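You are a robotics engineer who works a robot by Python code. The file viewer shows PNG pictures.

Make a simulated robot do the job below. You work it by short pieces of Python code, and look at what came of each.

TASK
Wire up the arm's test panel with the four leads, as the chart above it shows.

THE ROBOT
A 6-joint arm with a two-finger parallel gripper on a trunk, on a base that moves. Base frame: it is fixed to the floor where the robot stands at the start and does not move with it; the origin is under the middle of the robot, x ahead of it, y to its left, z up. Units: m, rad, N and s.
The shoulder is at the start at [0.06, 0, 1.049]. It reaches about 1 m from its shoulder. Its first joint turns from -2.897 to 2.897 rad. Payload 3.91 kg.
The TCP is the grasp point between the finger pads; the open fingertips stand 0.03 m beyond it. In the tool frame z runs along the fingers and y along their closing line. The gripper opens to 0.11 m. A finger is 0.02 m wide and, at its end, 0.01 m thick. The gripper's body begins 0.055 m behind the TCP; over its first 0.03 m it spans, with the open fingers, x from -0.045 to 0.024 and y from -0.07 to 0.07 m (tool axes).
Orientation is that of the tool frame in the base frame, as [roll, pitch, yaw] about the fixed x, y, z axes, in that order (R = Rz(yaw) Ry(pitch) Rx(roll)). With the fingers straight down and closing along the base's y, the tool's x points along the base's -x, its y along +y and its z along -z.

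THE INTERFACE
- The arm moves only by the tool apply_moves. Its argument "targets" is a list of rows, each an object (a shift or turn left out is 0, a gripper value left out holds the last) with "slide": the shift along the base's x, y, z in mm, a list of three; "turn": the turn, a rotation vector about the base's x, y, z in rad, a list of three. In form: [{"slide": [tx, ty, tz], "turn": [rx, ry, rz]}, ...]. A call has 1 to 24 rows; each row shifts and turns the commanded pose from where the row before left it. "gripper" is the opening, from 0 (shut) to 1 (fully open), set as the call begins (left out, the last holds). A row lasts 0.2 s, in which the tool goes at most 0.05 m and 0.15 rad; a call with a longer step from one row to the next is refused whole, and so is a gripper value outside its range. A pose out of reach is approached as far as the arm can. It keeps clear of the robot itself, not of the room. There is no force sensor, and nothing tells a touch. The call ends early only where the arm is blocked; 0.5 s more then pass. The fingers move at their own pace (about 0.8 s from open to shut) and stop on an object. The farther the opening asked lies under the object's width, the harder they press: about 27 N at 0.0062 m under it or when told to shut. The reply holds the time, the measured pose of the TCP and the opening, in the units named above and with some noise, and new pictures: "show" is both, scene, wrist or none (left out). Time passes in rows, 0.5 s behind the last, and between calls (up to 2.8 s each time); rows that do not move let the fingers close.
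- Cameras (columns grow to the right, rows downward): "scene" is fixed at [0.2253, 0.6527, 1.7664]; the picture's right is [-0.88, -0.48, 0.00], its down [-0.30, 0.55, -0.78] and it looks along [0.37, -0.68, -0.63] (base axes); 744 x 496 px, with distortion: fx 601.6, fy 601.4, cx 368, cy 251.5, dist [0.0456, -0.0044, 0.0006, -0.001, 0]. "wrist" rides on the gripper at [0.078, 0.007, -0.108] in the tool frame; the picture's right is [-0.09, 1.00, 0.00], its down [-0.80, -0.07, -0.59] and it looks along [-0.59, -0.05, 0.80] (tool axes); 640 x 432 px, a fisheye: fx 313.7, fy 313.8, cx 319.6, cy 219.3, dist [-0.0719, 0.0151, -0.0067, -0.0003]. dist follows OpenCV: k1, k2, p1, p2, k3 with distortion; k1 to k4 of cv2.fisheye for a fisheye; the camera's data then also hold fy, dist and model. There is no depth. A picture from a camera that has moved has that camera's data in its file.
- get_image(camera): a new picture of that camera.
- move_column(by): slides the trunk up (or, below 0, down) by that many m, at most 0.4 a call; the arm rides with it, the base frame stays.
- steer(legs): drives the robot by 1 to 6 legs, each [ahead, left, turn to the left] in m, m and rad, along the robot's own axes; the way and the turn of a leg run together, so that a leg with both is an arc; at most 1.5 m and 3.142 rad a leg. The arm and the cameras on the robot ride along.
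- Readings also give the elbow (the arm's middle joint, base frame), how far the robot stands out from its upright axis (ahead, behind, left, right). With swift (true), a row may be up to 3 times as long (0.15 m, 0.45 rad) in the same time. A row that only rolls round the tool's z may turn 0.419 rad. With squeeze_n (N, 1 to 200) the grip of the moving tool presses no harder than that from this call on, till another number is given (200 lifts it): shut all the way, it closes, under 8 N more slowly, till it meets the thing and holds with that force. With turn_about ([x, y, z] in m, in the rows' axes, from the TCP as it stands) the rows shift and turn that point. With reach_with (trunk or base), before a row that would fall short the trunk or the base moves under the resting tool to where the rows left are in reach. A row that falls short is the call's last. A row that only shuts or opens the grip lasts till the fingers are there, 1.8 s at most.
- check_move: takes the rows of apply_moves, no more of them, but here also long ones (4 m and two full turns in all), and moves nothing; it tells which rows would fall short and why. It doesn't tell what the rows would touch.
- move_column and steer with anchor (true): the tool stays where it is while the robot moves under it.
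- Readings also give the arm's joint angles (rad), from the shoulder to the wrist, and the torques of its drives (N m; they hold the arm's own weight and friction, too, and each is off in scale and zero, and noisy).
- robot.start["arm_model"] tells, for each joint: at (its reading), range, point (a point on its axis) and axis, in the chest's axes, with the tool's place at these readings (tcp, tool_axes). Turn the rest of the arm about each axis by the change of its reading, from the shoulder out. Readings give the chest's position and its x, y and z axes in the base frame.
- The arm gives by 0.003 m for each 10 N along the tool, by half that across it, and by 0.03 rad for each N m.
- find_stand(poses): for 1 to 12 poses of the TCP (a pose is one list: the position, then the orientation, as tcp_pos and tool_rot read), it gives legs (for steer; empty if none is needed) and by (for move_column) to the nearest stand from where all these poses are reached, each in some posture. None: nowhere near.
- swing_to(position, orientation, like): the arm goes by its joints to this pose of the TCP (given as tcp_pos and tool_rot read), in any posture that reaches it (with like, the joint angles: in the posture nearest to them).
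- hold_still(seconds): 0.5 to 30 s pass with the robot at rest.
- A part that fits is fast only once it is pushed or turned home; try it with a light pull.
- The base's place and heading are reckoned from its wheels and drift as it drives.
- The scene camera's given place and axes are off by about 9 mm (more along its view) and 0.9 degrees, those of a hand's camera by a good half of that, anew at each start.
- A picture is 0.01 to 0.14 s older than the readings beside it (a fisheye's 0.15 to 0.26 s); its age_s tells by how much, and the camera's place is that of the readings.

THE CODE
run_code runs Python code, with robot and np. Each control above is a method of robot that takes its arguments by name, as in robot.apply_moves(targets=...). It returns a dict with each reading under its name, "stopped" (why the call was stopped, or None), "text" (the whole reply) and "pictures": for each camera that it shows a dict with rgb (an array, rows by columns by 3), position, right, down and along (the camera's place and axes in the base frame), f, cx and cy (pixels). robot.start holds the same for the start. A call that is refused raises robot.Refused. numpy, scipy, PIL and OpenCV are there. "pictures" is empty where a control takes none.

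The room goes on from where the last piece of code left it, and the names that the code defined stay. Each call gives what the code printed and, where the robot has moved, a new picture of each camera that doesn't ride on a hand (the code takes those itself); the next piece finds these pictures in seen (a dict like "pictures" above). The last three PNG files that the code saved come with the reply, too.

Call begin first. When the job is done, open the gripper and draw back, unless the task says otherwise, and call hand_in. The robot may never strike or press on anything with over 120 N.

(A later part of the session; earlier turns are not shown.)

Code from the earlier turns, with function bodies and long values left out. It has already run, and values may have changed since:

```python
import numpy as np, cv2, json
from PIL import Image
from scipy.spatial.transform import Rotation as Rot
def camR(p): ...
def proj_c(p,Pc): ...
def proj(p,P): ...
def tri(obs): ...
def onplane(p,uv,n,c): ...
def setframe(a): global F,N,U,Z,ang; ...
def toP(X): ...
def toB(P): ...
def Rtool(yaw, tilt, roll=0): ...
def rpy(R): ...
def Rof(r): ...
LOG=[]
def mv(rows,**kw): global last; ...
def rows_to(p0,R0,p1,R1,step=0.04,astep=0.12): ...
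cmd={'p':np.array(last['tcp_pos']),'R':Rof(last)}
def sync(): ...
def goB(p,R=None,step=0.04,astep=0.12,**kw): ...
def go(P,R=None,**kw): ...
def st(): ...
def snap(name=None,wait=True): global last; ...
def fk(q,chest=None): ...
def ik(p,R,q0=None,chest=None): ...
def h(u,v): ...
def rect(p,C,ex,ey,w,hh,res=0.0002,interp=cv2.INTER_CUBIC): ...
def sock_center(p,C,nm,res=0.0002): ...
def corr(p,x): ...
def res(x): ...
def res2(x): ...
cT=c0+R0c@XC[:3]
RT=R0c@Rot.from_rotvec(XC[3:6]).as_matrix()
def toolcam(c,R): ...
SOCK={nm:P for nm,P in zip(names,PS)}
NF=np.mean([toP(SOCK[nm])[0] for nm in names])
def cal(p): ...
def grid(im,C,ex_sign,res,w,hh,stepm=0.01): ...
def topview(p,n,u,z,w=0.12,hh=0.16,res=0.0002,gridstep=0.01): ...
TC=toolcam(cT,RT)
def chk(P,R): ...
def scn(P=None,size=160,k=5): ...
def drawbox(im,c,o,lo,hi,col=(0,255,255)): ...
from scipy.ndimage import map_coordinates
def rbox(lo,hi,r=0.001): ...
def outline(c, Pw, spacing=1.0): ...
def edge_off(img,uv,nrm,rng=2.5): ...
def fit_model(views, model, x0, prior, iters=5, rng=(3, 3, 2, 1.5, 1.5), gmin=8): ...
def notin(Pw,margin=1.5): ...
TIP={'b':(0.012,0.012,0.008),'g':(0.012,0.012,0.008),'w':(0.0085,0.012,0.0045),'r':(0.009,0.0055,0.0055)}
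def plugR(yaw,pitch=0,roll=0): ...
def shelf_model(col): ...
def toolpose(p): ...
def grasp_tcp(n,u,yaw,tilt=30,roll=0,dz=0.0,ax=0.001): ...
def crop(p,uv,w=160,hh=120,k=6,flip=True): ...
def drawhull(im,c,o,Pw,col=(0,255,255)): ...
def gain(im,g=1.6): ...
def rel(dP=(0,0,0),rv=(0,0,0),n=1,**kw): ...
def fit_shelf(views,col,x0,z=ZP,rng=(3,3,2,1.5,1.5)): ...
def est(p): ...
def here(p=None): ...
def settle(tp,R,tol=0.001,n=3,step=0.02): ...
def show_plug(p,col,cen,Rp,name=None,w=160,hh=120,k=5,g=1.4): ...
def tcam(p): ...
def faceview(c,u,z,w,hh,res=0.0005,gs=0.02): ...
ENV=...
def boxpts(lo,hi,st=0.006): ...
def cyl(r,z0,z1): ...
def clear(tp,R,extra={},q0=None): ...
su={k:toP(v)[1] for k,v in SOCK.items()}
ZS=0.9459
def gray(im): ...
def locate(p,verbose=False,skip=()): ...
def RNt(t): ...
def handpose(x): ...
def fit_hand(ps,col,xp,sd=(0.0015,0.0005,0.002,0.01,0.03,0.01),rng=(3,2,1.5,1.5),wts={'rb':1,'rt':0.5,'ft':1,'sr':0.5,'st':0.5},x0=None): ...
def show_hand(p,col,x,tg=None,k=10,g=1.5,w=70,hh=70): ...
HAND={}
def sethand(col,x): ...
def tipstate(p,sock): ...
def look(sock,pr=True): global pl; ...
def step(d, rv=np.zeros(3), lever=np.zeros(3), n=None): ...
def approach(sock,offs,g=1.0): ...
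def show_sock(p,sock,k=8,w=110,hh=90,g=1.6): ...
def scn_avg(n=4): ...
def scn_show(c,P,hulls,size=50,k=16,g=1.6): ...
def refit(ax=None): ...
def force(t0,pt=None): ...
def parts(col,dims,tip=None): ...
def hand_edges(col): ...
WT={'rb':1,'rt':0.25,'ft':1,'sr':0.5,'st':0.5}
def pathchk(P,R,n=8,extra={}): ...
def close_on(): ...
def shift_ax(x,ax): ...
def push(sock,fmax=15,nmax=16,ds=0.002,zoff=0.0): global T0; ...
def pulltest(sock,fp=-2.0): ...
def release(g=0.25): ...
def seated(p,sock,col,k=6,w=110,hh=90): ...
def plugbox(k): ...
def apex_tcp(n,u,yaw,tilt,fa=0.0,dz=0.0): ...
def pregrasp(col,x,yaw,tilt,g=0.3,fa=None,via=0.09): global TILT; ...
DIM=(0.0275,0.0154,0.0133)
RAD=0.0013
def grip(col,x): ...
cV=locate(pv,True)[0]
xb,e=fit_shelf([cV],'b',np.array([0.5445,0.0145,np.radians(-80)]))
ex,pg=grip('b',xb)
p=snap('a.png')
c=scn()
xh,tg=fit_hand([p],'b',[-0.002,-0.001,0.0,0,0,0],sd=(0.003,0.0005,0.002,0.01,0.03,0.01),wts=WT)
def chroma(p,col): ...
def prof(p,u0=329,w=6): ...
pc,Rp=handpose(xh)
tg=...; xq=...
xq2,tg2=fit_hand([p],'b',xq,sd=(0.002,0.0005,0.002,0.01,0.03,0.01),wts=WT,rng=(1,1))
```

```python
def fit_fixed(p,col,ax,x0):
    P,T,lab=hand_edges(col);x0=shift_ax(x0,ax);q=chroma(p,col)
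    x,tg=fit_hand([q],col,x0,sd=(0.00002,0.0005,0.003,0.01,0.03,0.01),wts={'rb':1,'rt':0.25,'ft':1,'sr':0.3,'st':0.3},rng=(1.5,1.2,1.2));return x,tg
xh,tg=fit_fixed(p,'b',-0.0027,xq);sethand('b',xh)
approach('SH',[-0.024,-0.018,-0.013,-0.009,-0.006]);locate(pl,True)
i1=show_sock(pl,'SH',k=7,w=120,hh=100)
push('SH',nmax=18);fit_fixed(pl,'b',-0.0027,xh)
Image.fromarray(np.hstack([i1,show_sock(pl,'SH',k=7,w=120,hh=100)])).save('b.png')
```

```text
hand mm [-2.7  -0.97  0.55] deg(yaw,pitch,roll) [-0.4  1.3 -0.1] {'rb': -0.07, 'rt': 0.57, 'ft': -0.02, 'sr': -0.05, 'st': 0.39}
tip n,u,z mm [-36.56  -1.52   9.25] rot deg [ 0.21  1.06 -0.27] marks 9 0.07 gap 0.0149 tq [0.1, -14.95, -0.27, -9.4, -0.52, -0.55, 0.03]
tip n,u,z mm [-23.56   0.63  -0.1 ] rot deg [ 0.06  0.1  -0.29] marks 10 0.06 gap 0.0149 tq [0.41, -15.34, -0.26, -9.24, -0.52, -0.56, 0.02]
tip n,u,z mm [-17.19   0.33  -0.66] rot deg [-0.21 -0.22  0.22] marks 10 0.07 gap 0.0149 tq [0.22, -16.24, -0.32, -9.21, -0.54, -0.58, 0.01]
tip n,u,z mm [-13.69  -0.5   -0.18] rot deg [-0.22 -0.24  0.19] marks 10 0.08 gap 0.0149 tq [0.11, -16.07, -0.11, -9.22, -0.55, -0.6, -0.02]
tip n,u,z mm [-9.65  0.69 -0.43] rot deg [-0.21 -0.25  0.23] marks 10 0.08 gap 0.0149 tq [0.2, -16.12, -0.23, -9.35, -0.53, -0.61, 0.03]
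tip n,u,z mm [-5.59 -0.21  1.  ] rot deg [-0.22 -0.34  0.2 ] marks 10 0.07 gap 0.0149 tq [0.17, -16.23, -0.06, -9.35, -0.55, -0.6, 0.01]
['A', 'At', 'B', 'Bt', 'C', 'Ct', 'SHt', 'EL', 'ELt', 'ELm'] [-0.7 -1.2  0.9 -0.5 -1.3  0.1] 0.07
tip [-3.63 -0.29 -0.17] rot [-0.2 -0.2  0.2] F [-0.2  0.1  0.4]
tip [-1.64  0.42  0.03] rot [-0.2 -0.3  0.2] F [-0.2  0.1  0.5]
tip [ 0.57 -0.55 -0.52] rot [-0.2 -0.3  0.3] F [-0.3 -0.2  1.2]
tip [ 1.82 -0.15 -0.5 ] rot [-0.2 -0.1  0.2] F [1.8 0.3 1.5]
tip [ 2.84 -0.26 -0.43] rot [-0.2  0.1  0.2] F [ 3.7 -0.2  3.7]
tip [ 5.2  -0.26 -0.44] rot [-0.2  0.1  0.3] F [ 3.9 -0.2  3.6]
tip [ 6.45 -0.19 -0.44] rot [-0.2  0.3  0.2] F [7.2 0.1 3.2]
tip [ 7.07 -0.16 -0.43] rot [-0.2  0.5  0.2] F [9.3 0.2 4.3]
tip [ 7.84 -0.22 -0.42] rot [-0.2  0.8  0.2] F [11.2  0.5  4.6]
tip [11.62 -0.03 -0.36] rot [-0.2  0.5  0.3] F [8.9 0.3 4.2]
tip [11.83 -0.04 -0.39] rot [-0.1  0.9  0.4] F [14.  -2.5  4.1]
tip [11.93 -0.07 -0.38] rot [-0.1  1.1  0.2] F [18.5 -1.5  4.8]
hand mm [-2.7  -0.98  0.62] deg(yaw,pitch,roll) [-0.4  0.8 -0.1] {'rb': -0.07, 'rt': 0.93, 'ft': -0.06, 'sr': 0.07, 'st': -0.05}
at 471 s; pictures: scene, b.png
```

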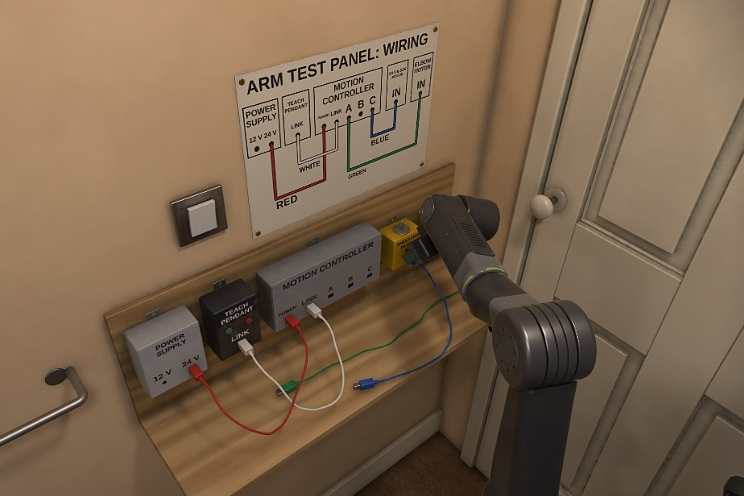

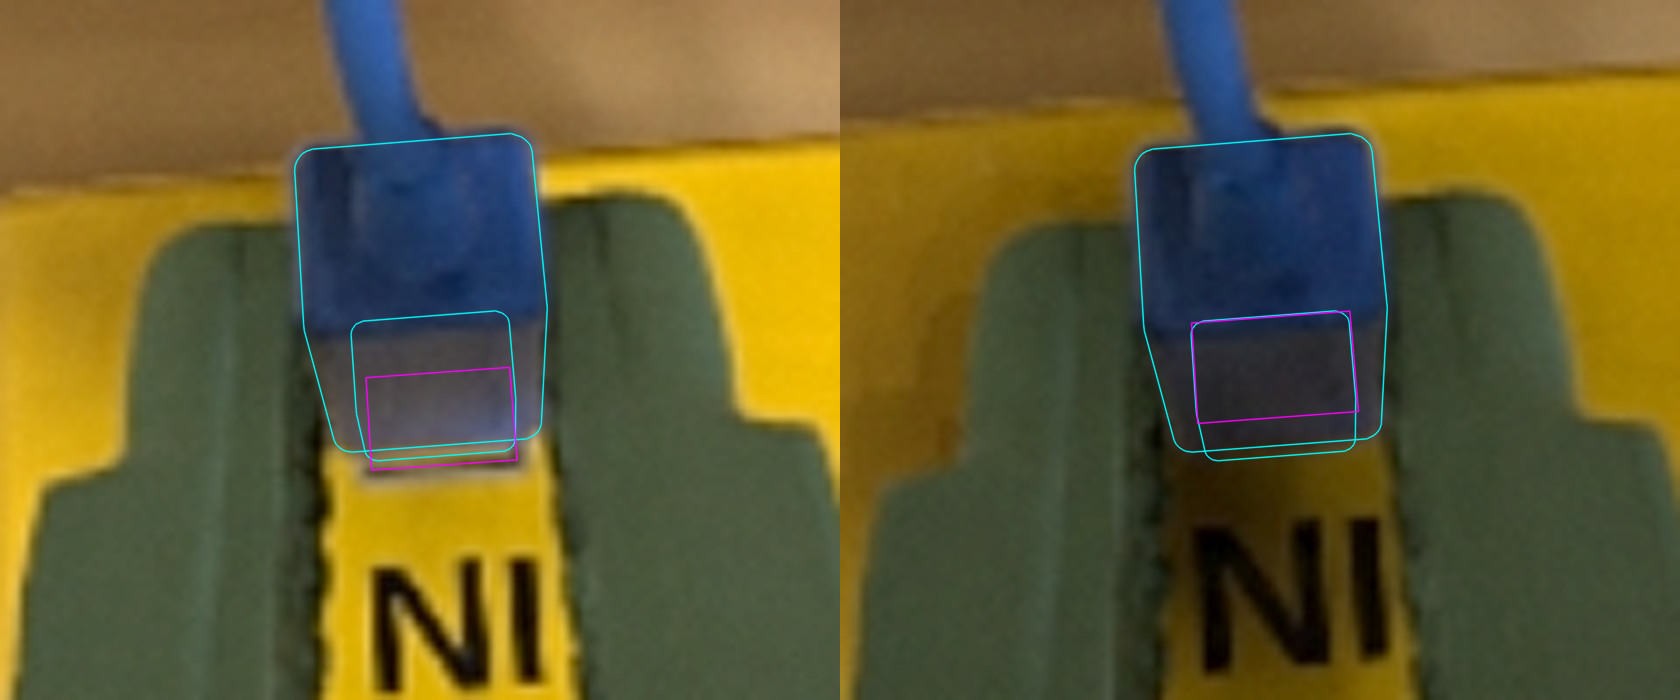

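```python
if pulltest('SH')<0.0006:
    release();ENV['pSH']=plugbox('SH')
    go([0.57,-0.02,1.02],Rtool(-30,30),gripper=0.8,step=0.02);p=snap()
    Image.fromarray(seated(p,'SH','b')).save('c.png')
    go([0.53,0.14,1.02],Rtool(0,15),gripper=0.6);pv=snap('a.png');cV=locate(pv,True)[0]
    Image.fromarray(topview(cV,0.57,0.15,0.83,0.36,0.22,0.0003)).save('b.png')
```

```text
pull F [-2.9  0.6  6.8] moved out mm 0.07
reseat F [ 4.1 -0.8  4.7] out mm 0.11
['TLt', 'A', 'At', 'B', 'Bt', 'Ct', 'SHt', 'EL', 'ELt', 'SHm', 'ELm'] [ 0.1 -0.6  0.4 -0.3 -1.  -0.1] 0.06
at 486 s; pictures: scene, c.png, a.png, b.png
```

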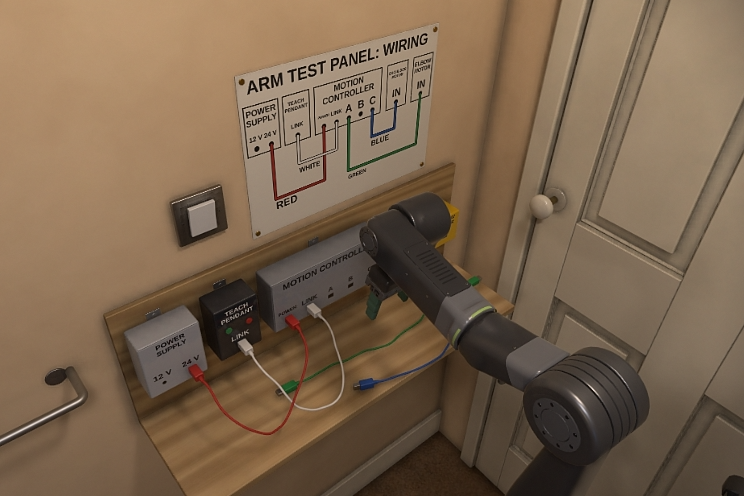

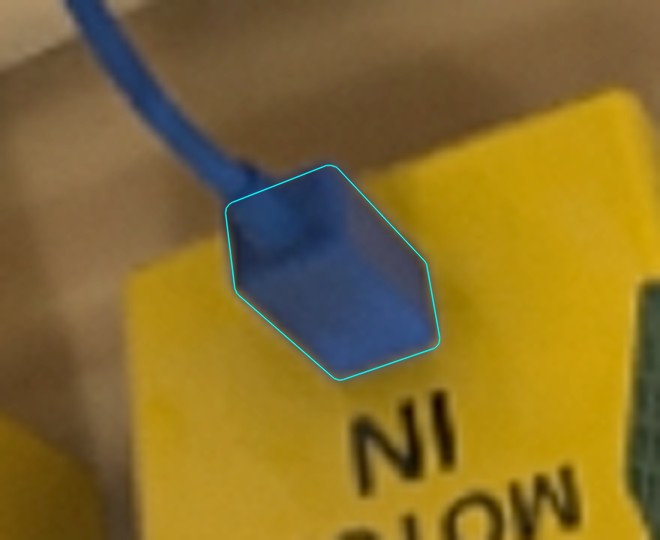

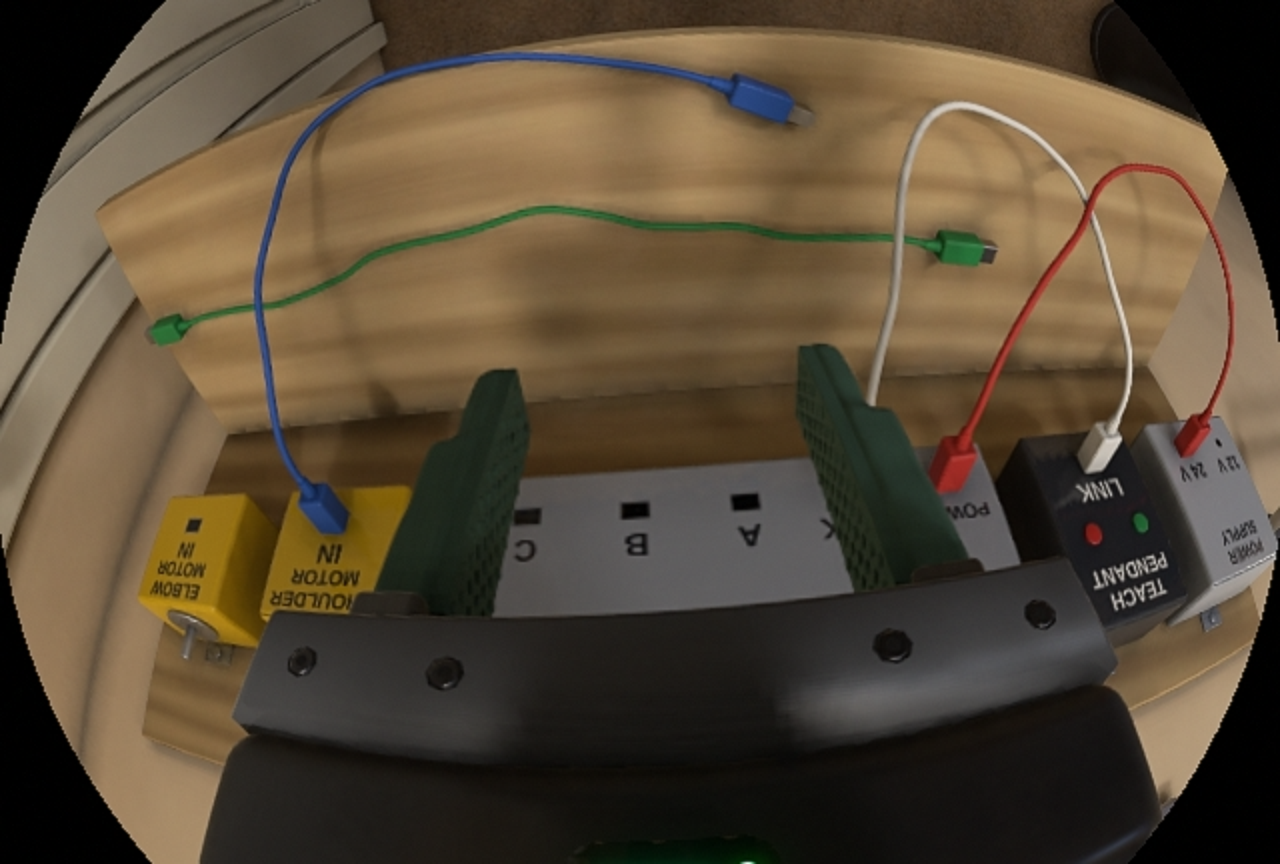

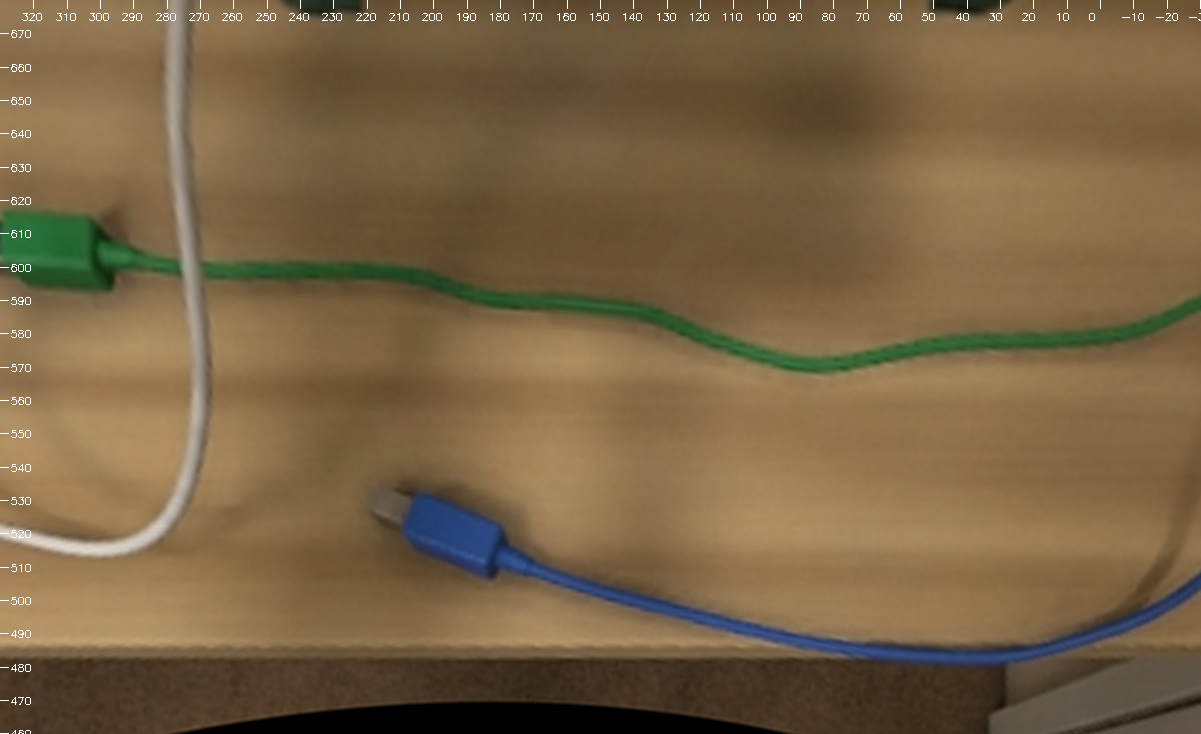

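```python
xb,e=fit_shelf([cV],'b',np.array([0.520,0.194,np.radians(68)]));print(xb,np.degrees(xb[2]),e)
here();go([0.50,0.14,1.0],Rtool(50,35))
tp,R=pregrasp('b',xb,np.degrees(xb[2]),38,g=0.26,fa=-0.0075)
```

```text
[0.5194 0.1939 1.1917] 68.27991827259565 0.5523911168707464
clear (48.3, 'cam', 'shelf')
min j6 1.48  j2 min 0.11  max|j7| 1.66 (124.4, 'rail', 'pSH')
settle err [ 0.3 -0.6 -0.4] 1
t 493.6 tcpP [0.5102 0.1681 0.8636] err mm [ 0.4 -0.4  0.4] rot err [0.001 0.    0.   ] gap 0.0285 q [0.721, 0.274, 0.0, 1.564, 0.682, 1.335, -1.705]
at 494 s; pictures: scene, b.png, a.png
```

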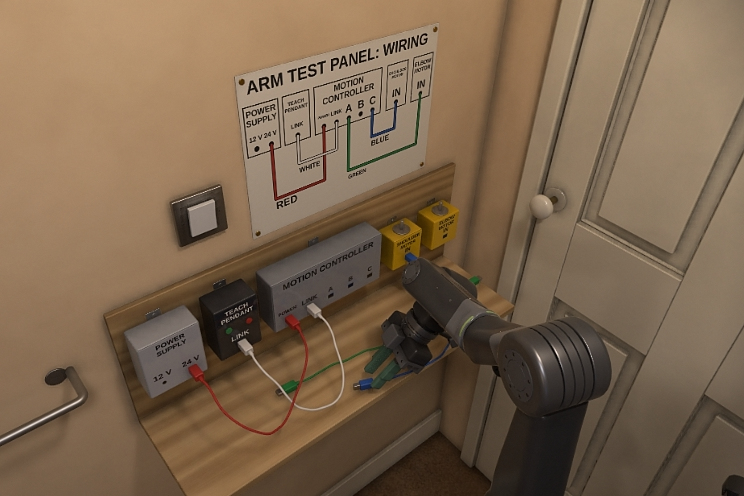

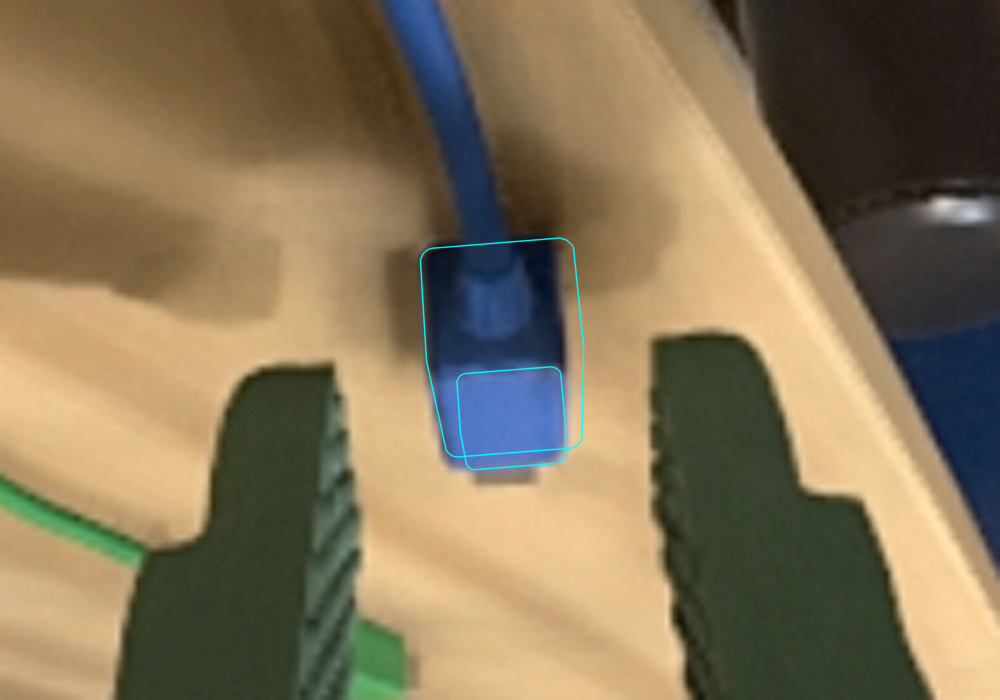

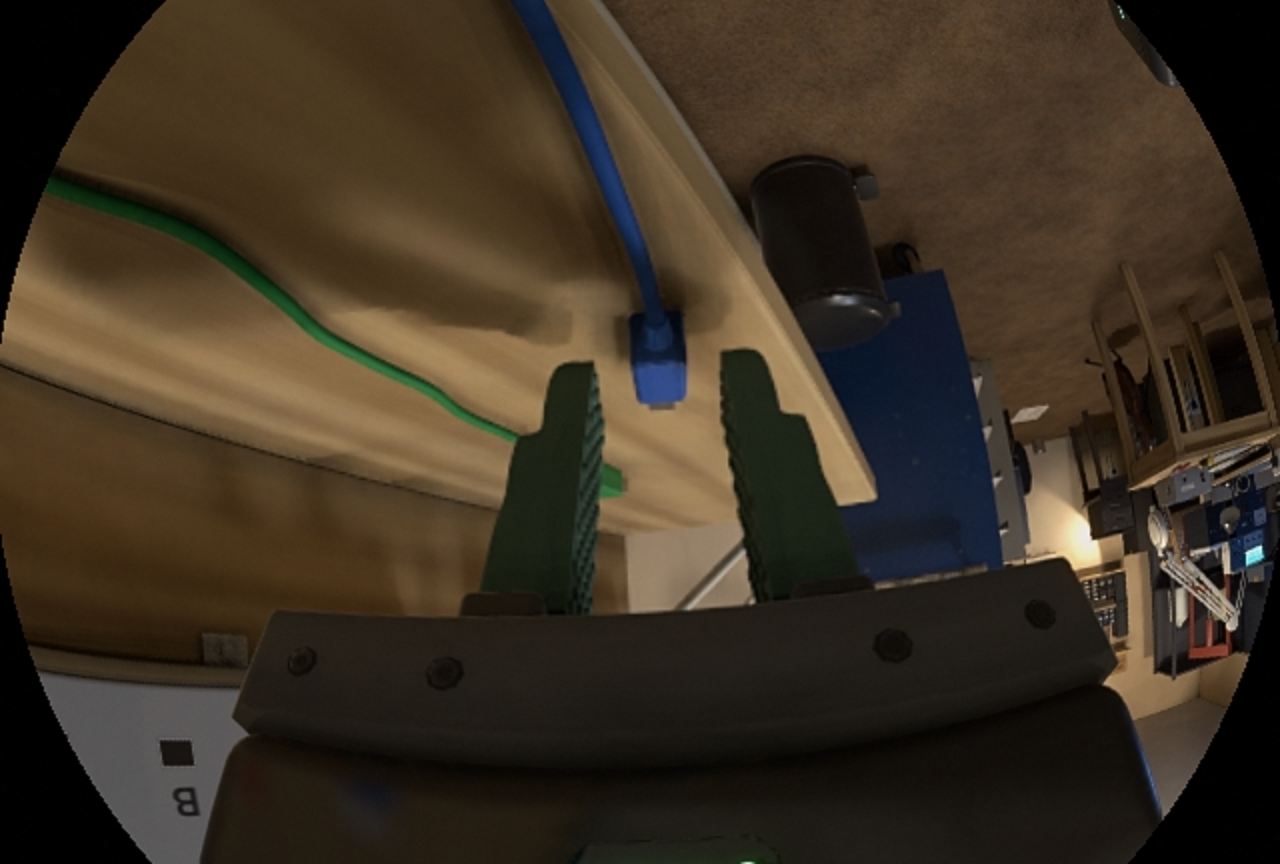

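```python
DIM0=(0.0275,0.0154,0.0133);TIP0=dict(TIP)
DIM=(0.0275,0.0133,0.0154);TIP['b']=(0.012,0.008,0.012)
pS=LOG[-1]
xb2,e=fit_shelf([cV,cal(pS)],'b',xb,z=0.8292);print(xb2,np.degrees(xb2[2]),e)
show_plug(pS,'b',toB([xb2[0],xb2[1],0.8292]),plugR(xb2[2]),'b.png',200,140,5)
for t in (50,55,60):
    tp_,R_=apex_tcp(xb2[0],xb2[1],64,t,-0.005);q,e=ik(tp_,R_);print('pick',t,clear(tp_,R_),np.round(q,2))
    for ro in (30,60,90):
        R_=Rtool(0,t,ro);tp_=toB([0.58,0.09,0.97])-0.03*R_[:,2];q,e=ik(tp_,R_,q);print('   ',ro,np.round(q,2),round(e,4))
    R_=Rtool(0,t,90);tp_=toB([NF-0.012,su['C'],ZS])-0.03*R_[:,2];q,e=ik(tp_,R_,q);print('  ins',clear(tp_,R_,{},q),np.round(q,2))
```

```text
[0.5197 0.1932 1.2112] 69.39625790238047 0.3175152711915633
pick 50 ([(31.0, 'cam', 'shelf'), (45.4, 'rail', 'shelf')], np.float64(0.0)) [ 0.81  0.31  0.    1.63  0.91  1.32 -1.85]
    30 [ 0.91  0.12  0.    1.49  0.89  1.02 -0.56] 0.0
    60 [ 1.09  0.24  0.    1.48  1.27  1.3  -0.49] 0.0
    90 [ 1.17  0.37  0.    1.55  1.6   1.49 -0.35] 0.0
  ins ([(7.7, 'sensor', 'pSH'), (28.5, 'rail', 'pSH')], np.float64(0.0)) [ 1.1   0.53  0.    1.4   1.63  1.42 -0.36]
pick 55 ([(26.9, 'cam', 'shelf'), (38.8, 'rail', 'shelf')], np.float64(0.0)) [ 0.86  0.33  0.    1.64  0.99  1.36 -1.92]
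    30 [ 0.92  0.09  0.    1.55  0.97  0.94 -0.62] 0.0
    60 [ 1.09  0.21  0.    1.54  1.32  1.21 -0.53] 0.0
    90 [ 1.17  0.33  0.    1.6   1.63  1.41 -0.36] 0.0
  ins ([(15.1, 'sensor', 'pSH'), (35.9, 'rail', 'pSH')], np.float64(0.0)) [ 1.1   0.49  0.    1.45  1.66  1.34 -0.38]
pick 60 ([(23.6, 'cam', 'shelf'), (31.9, 'rail', 'shelf')], np.float64(0.0)) [ 0.9   0.36  0.    1.65  1.07  1.4  -1.99]
    30 [ 0.93  0.07  0.    1.6   1.06  0.86 -0.71] 0.0
    60 [ 1.09  0.18  0.    1.59  1.38  1.13 -0.57] 0.0
    90 [ 1.17  0.29  0.    1.65  1.67  1.33 -0.38] 0.0
  ins ([(23.3, 'sensor', 'pSH'), (43.4, 'wrist', 'shelf')], np.float64(0.0)) [ 1.09  0.45  0.    1.51  1.71  1.26 -0.42]
at 494 s; pictures: b.png
```

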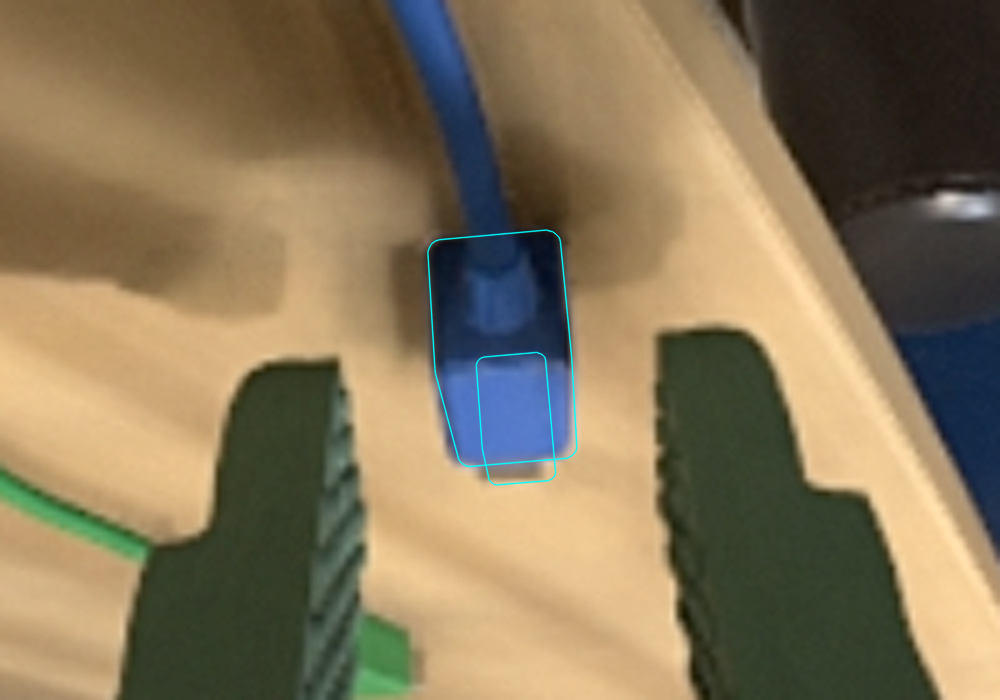

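```python
here();goB(cmd['p']-0.02*cmd['R'][:,2],step=0.01)
TILT=52;xb=xb2
tp,R=apex_tcp(xb[0],xb[1],66,52,-0.0055);print(clear(tp,R))
goB(tp-0.025*R[:,2],R,step=0.01,astep=0.06);here();p=settle(tp-0.012*R[:,2],R,step=0.01,n=2)
i1=show_plug(p,'b',toB([xb[0],xb[1],0.8292]),plugR(xb[2]),None,140,140,5)
p0=settle(tp-[0,0,0.0003],R,step=0.005,n=1)
t_,R_=est(p0);ex=RNt(TILT).T@(R_.T@(toB([xb[0],xb[1],0.8292])-t_)-[0,0,0.03]);print('expected in hand',np.round(ex*1000,1))
pg=close_on()
rel([0,-0.005,0.04],n=5);p=here()
x0=np.array([-0.002,-0.001,-0.001,0,0.01,0])
Image.fromarray(np.hstack([i1,show_hand(pg,'b',x0),show_hand(p,'b',x0)])).save('b.png')
```

```text
([(24.4, 'cam', 'shelf'), (42.8, 'rail', 'shelf')], np.float64(0.0))
settle err [0.9 0.8 0.6] 2
settle err [-1.  -0.3  0.1] 1
expected in hand [ 0.  -0.7 -1.3]
gap 0.0138 0.013
at 508 s; pictures: scene
```

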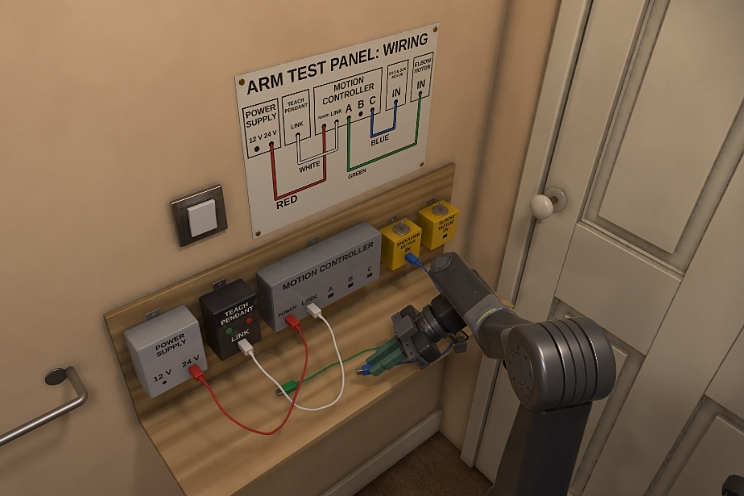

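```python
def hand_edges(col):
    L,W,H=DIM;l,w,hh=L/2,W/2,H/2;r=RAD
    ve=np.arctan2(*( (RNt(TILT).T@(cT-np.array([0,0,0.03])))[[2,0]]*[1,-1] ))
    s_,c_=np.sin(ve),np.cos(ve);E=[];a=w-0.0017
    for y in np.r_[np.linspace(-a,-0.004,4),np.linspace(0.004,a,4)]: E.append(([-l+r-r*s_,y,-hh+r-r*c_],[0,1,0],'rb'))
    for y in np.linspace(-w+0.0022,w-0.0022,12):
        E.append(([-l+0.3*r,y,hh-0.3*r],[0,1,0],'rt'));E.append(([l-r+r*s_,y,hh-r+r*c_],[0,1,0],'ft'))
    for sg in(-1,1):
        for z in np.linspace(-hh+0.0017,hh-0.0022,8): E.append(([-l+r,sg*w,z],[0,0,1],'sr'))
        for xx in np.linspace(-0.006,0.011,6): E.append(([xx,sg*w,hh-r],[1,0,0],'st'))
    return np.array([e[0] for e in E]),np.array([e[1] for e in E],float),np.array([e[2] for e in E])
DIM=(0.0275,0.0135,0.0154)
xq,tg=fit_hand([chroma(p,'b')],'b',[-0.001,-0.001,-0.001,0,0.01,0],sd=(0.002,0.0005,0.002,0.01,0.03,0.01),wts=WT,rng=(3,2,1.5,1.5))
xh,tg=fit_fixed(p,'b',-0.001,xq)
Image.fromarray(np.hstack([show_hand(pg,'b',xh),show_hand(p,'b',xh,tg)])).save('hand.png')
```

```text
hand mm [ 1.31 -0.74 -0.39] deg(yaw,pitch,roll) [ 0.4  1.  -0.1] {'rb': -0.13, 'rt': 0.18, 'ft': -0.03, 'sr': 0.34, 'st': -0.35}
hand mm [-1.   -0.68 -0.09] deg(yaw,pitch,roll) [ 0.4  1.7 -0. ] {'rb': -0.0, 'rt': -0.19, 'ft': -0.04, 'sr': 0.28, 'st': -0.38}
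at 508 s; pictures: hand.png
```

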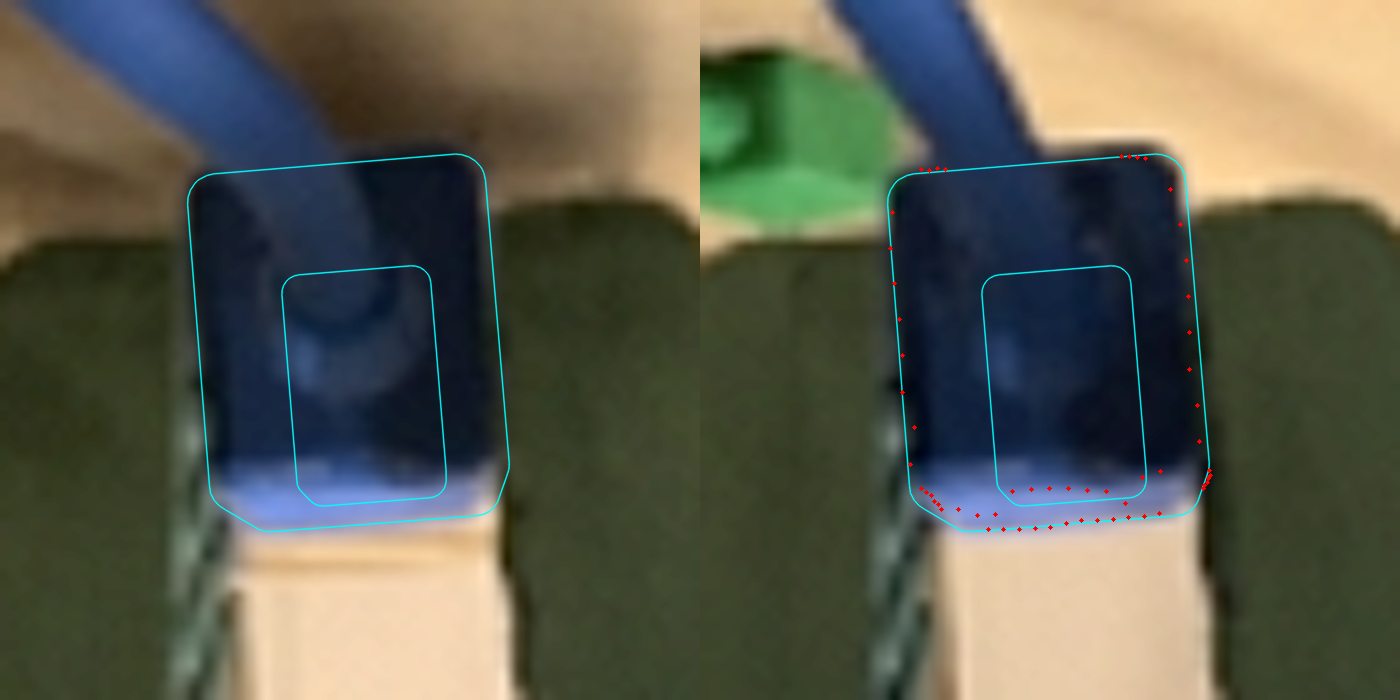

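```python
xl,tg=fit_hand([p],'b',[-0.001,-0.00097,-0.0005,-0.003,0.01,0],sd=(0.00002,0.0001,0.003,0.002,0.03,0.005),wts={'rb':1,'rt':0.25,'ft':1,'sr':0.2,'st':0.2},rng=(1.5,1.2,1.2))
ROLL=90
def tipstate(p,sock):
    c,nm,rms=locate(p);Rt=camR(c)@RT.T;t=c['position']-Rt@cT
    pc,Rp=handpose(HAND['x']);Rw=Rt@Rp;tip=t+Rt@pc+Rw[:,0]*(DIM[0]/2+TIP[HAND['col']][0])
    e=toP(tip)-np.array([NF,su[sock],ZS]);rv=toP(Rot.from_matrix(Rw@plugR(0,0,np.radians(ROLL)).T).as_rotvec())
    cmd['p'],cmd['R']=t,Rt
    return e,rv,tip-t,nm,rms
def goplug(P,R,**kw):
    Pt=toP(toB(P)-0.03*R[:,2]);c_,j6=pathchk(Pt,R);assert c_>6 and j6>0.3
    return go(Pt,R,**kw)
goplug([0.54,0.15,0.96],Rtool(30,52,15),step=0.01,astep=0.06)
goplug([0.57,0.10,0.975],Rtool(0,52,55),step=0.01,astep=0.06)
goplug([0.585,su['C']+0.005,0.955],Rtool(0,52,90),step=0.01,astep=0.06)
p=snap('a.png');st();locate(p,True)
c,im,o=scn(toB([0.58,0.03,0.92]),175,4);Image.fromarray(np.hstack([gain(im,1.3),show_hand(p,'b',xl)])).save('b.png')
```

```text
hand mm [-1.   -0.96 -0.27] deg(yaw,pitch,roll) [-0.2  0.4 -0.1] {'rb': -0.23, 'rt': 0.39, 'ft': -0.02, 'sr': -0.08, 'st': -0.13}
min j6 1.27  j2 min 0.10  max|j7| 1.73 (66.8, 'cam', 'shelf')
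min j6 1.22  j2 min 0.11  max|j7| 1.00 (106.0, 'rail', 'pSH')
min j6 1.26  j2 min 0.20  max|j7| 0.50 (71.8, 'sensor', 'pSH')
t 517.9 tcpP [0.5635 0.061  0.9521] err mm [ 2.1  2.4 -2.9] rot err [-0.001  0.002  0.002] gap 0.013 q [1.182, 0.407, 0.0, 1.553, 1.611, 1.47, -0.391]
['A', 'At', 'B', 'Bt'] [ 1.3  0.1 -0.1 -0.2  3.4 -0.2] 0.06
Traceback (most recent call last):
  File "code71", line 17, in <module>
    c,im,o=scn(toB([0.58,0.03,0.92]),175,4);Image.fromarray(np.hstack([gain(im,1.3),show_hand(p,'b',xl)])).save('b.png')
                                                            ~~~~~~~~~^^^^^^^^^^^^^^^^^^^^^^^^^^^^^^^^^^^^
ValueError: all the input array dimensions except for the concatenation axis must match exactly, but along dimension 0, the array at index 0 has size 696 and the array at index 1 has size 700
at 518 s; pictures: scene, a.png
```

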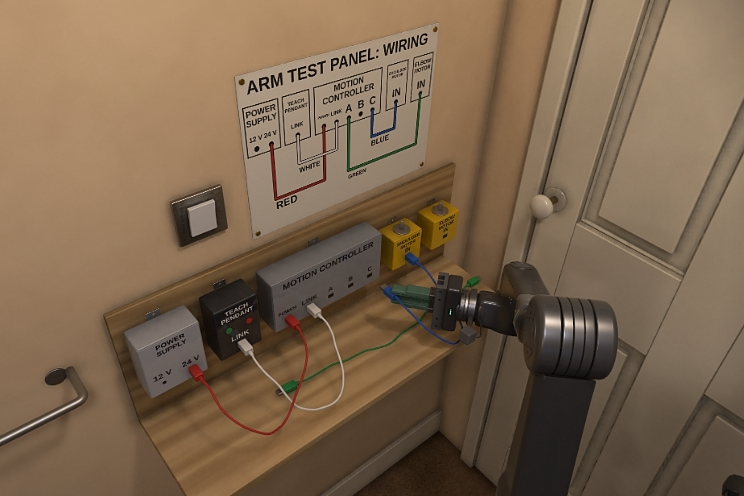

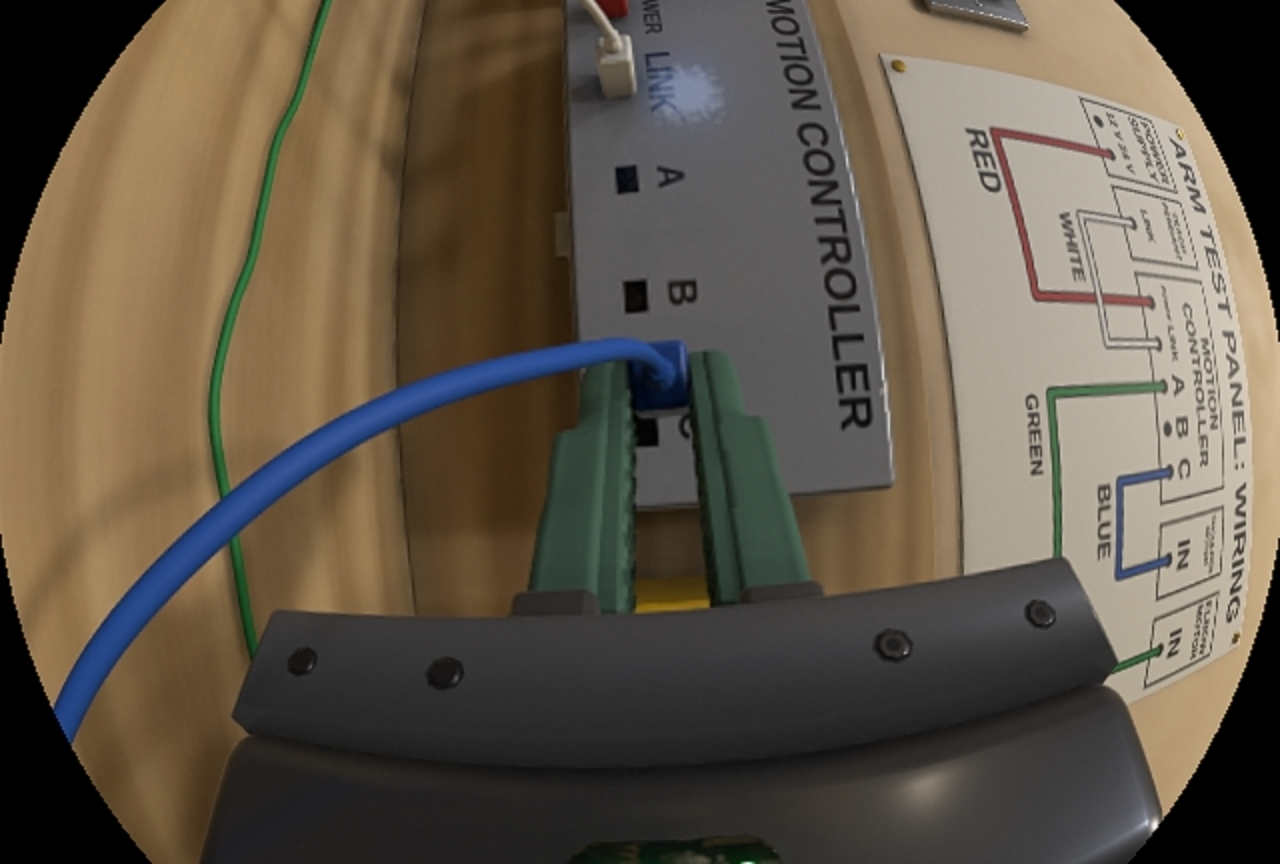

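```python
xl2,tg=fit_hand([p],'b',xl,sd=(0.00002,0.0001,0.003,0.002,0.03,0.005),wts={'rb':1,'rt':0.25,'ft':1,'sr':0.2,'st':0.2},rng=(1.5,1.2,1.2))
xh=xl.copy();xh[4]=np.radians(0.7);sethand('b',xh)
def show_sock(p,sock,k=8,w=110,hh=90,g=1.6):
    c,_,_=locate(p);pc,R=handpose(HAND['x']);im,o=crop(p,proj(TC,pc)[0]+[0,8],w,hh,k);im=gain(im,g)
    for q in parts(HAND['col'],DIM)[:2]: drawhull(im,TC,o,pc+q@R.T)
    tl,tw,th=TIP0[HAND['col']];drawhull(im,c,o,toB([[NF,su[sock]+a*tw/2,ZS+b*th/2] for a in(-1,1) for b in(-1,1)]),(255,0,255))
    return im
i0=show_sock(p,'C',k=7,w=100,hh=100)
approach('C',[-0.024,-0.018,-0.013,-0.009,-0.006]);locate(pl,True)
c=scn_avg();pc,Rp=handpose(xh);t_,R_=cmd['p'],cmd['R']
hl=[(t_+(pc+q@Rp.T)@R_.T,(0,255,255)) for q in parts('b',DIM)[:2]]+[(toB([[NF,su[k]+a*0.0063,ZS+b*0.0043] for a in(-1,1) for b in(-1,1)]),(255,0,255)) for k in 'BC']
Image.fromarray(np.hstack([i0,scn_show(c,SOCK['C']-0.01*N,hl,50,14)])).save('b.png')
c,im,o=scn(toB([0.58,0.03,0.92]),160,5);Image.fromarray(gain(im,1.3)).save('c.png')
```

```text
hand mm [-1.   -0.97 -0.39] deg(yaw,pitch,roll) [-0.2 -0.2 -0.1] {'rb': -0.57, 'rt': 1.01, 'ft': 0.04, 'sr': 0.3, 'st': 0.08}
tip n,u,z mm [-50.19   7.59   7.6 ] rot deg [-0.11  0.11  0.72] marks 4 0.06 gap 0.013 tq [0.13, -16.1, -0.09, -7.32, 1.0, 0.43, 0.01]
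tip n,u,z mm [-23.66   0.27   0.81] rot deg [-0.09  0.18  0.32] marks 4 0.09 gap 0.013 tq [0.13, -17.51, -0.16, -7.37, 1.07, 0.4, 0.0]
tip n,u,z mm [-18.5   -0.5   -0.32] rot deg [ 0.37 -0.08 -0.19] marks 4 0.1 gap 0.013 tq [0.25, -17.72, -0.16, -7.19, 1.02, 0.41, 0.0]
tip n,u,z mm [-12.55   0.42   0.15] rot deg [ 0.35 -0.06 -0.22] marks 3 0.08 gap 0.013 tq [0.28, -18.02, -0.23, -7.21, 1.01, 0.44, 0.02]
tip n,u,z mm [-9.68 -0.2  -0.44] rot deg [ 0.38 -0.05 -0.26] marks 3 0.08 gap 0.013 tq [0.28, -17.9, -0.22, -7.31, 1.02, 0.44, 0.03]
tip n,u,z mm [-5.55  0.13 -0.11] rot deg [ 0.43 -0.02 -0.23] marks 3 0.09 gap 0.013 tq [0.07, -18.15, -0.21, -7.53, 1.02, 0.4, 0.0]
['A', 'B', 'Bt'] [ 0.6  0.3  0.7 -1.5  1.8  1.5] 0.09
at 525 s; pictures: scene, b.png, c.png
```

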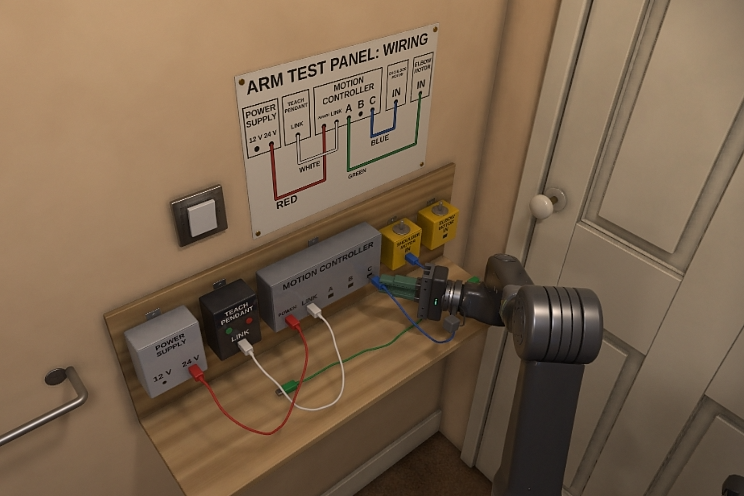

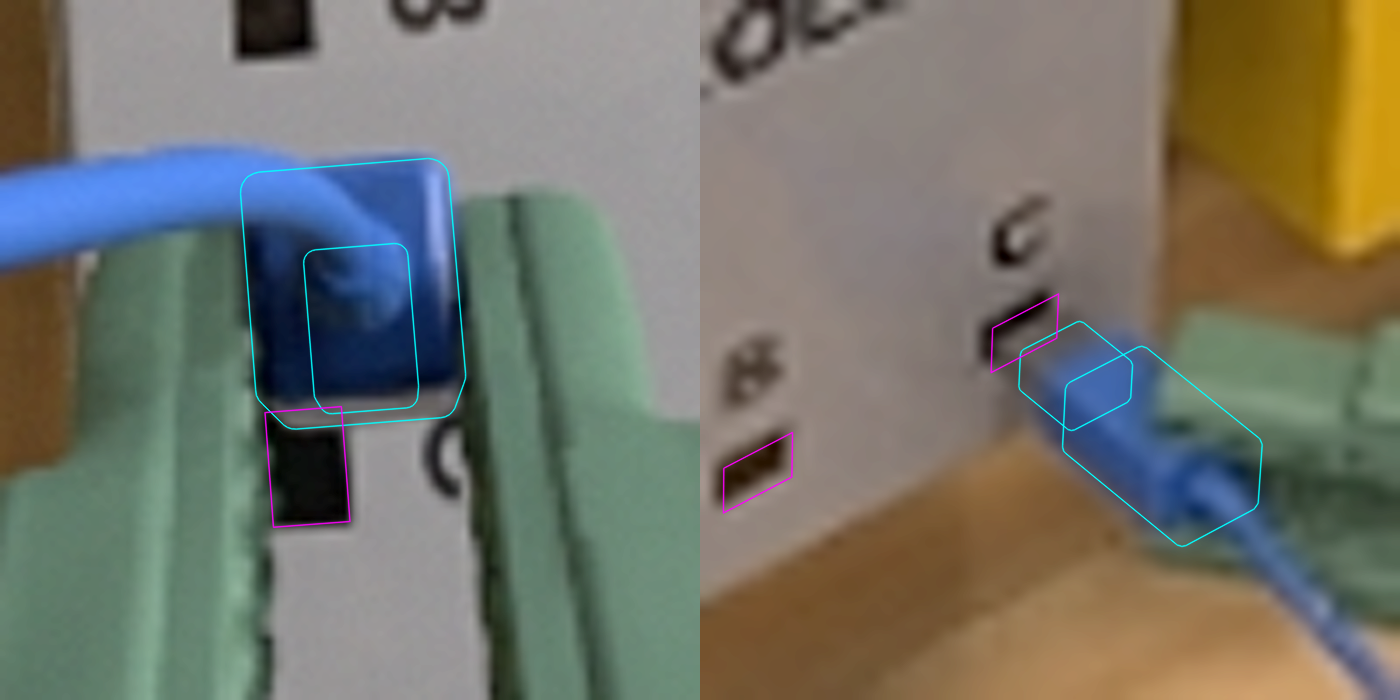

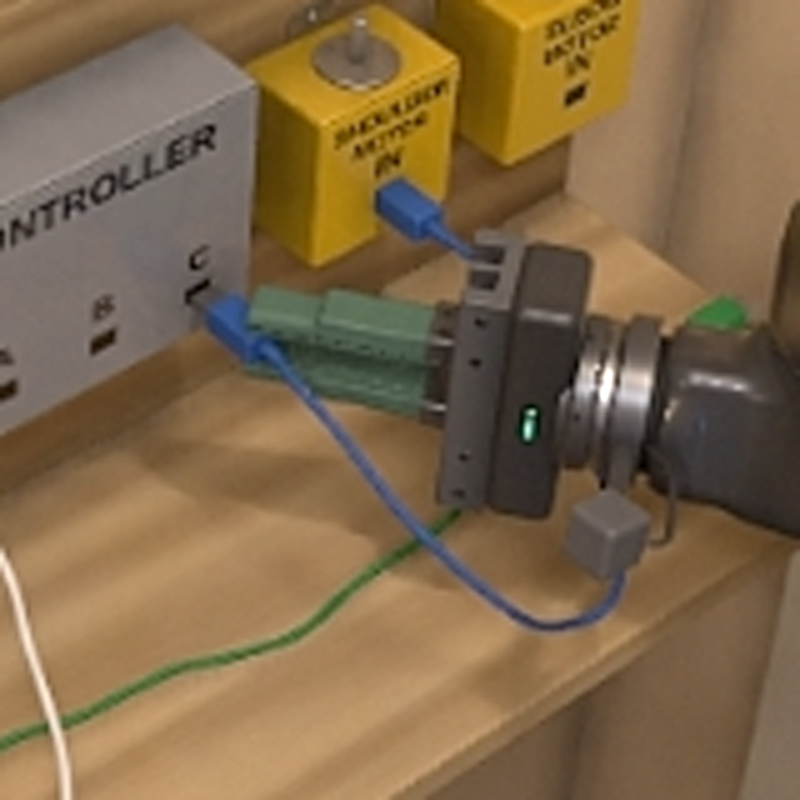

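```python
c=scn_avg(6);ims=[]
for ax in (-0.001,0.003):
    x_=shift_ax(xh,ax);pc,Rp=handpose(x_)
    hl=[(t_+(pc+q@Rp.T)@R_.T,(0,255,255)) for q in parts('b',DIM)[:2]]+[(t_+boxpts([-0.01,0.0065,0.0],[0.01,0.0165,0.03])@R_.T,(255,255,0))]+[(toB([[NF,su[k]+a*0.0063,ZS+b*0.0043] for a in(-1,1) for b in(-1,1)]),(255,0,255)) for k in 'BC']
    ims.append(scn_show(c,SOCK['C']-0.02*N,hl,44,16))
ims.append(scn_show(c,SOCK['C']-0.02*N,[],44,16))
Image.fromarray(np.hstack(ims)).save('b.png')
Image.fromarray(np.hstack([show_hand(q,'b',xh,None,k=7,g=1.8) for q in (LOG[-8],LOG[-7],LOG[-4],LOG[-1])])).save('c.png')
```

```text
at 525 s; pictures: c.png
```

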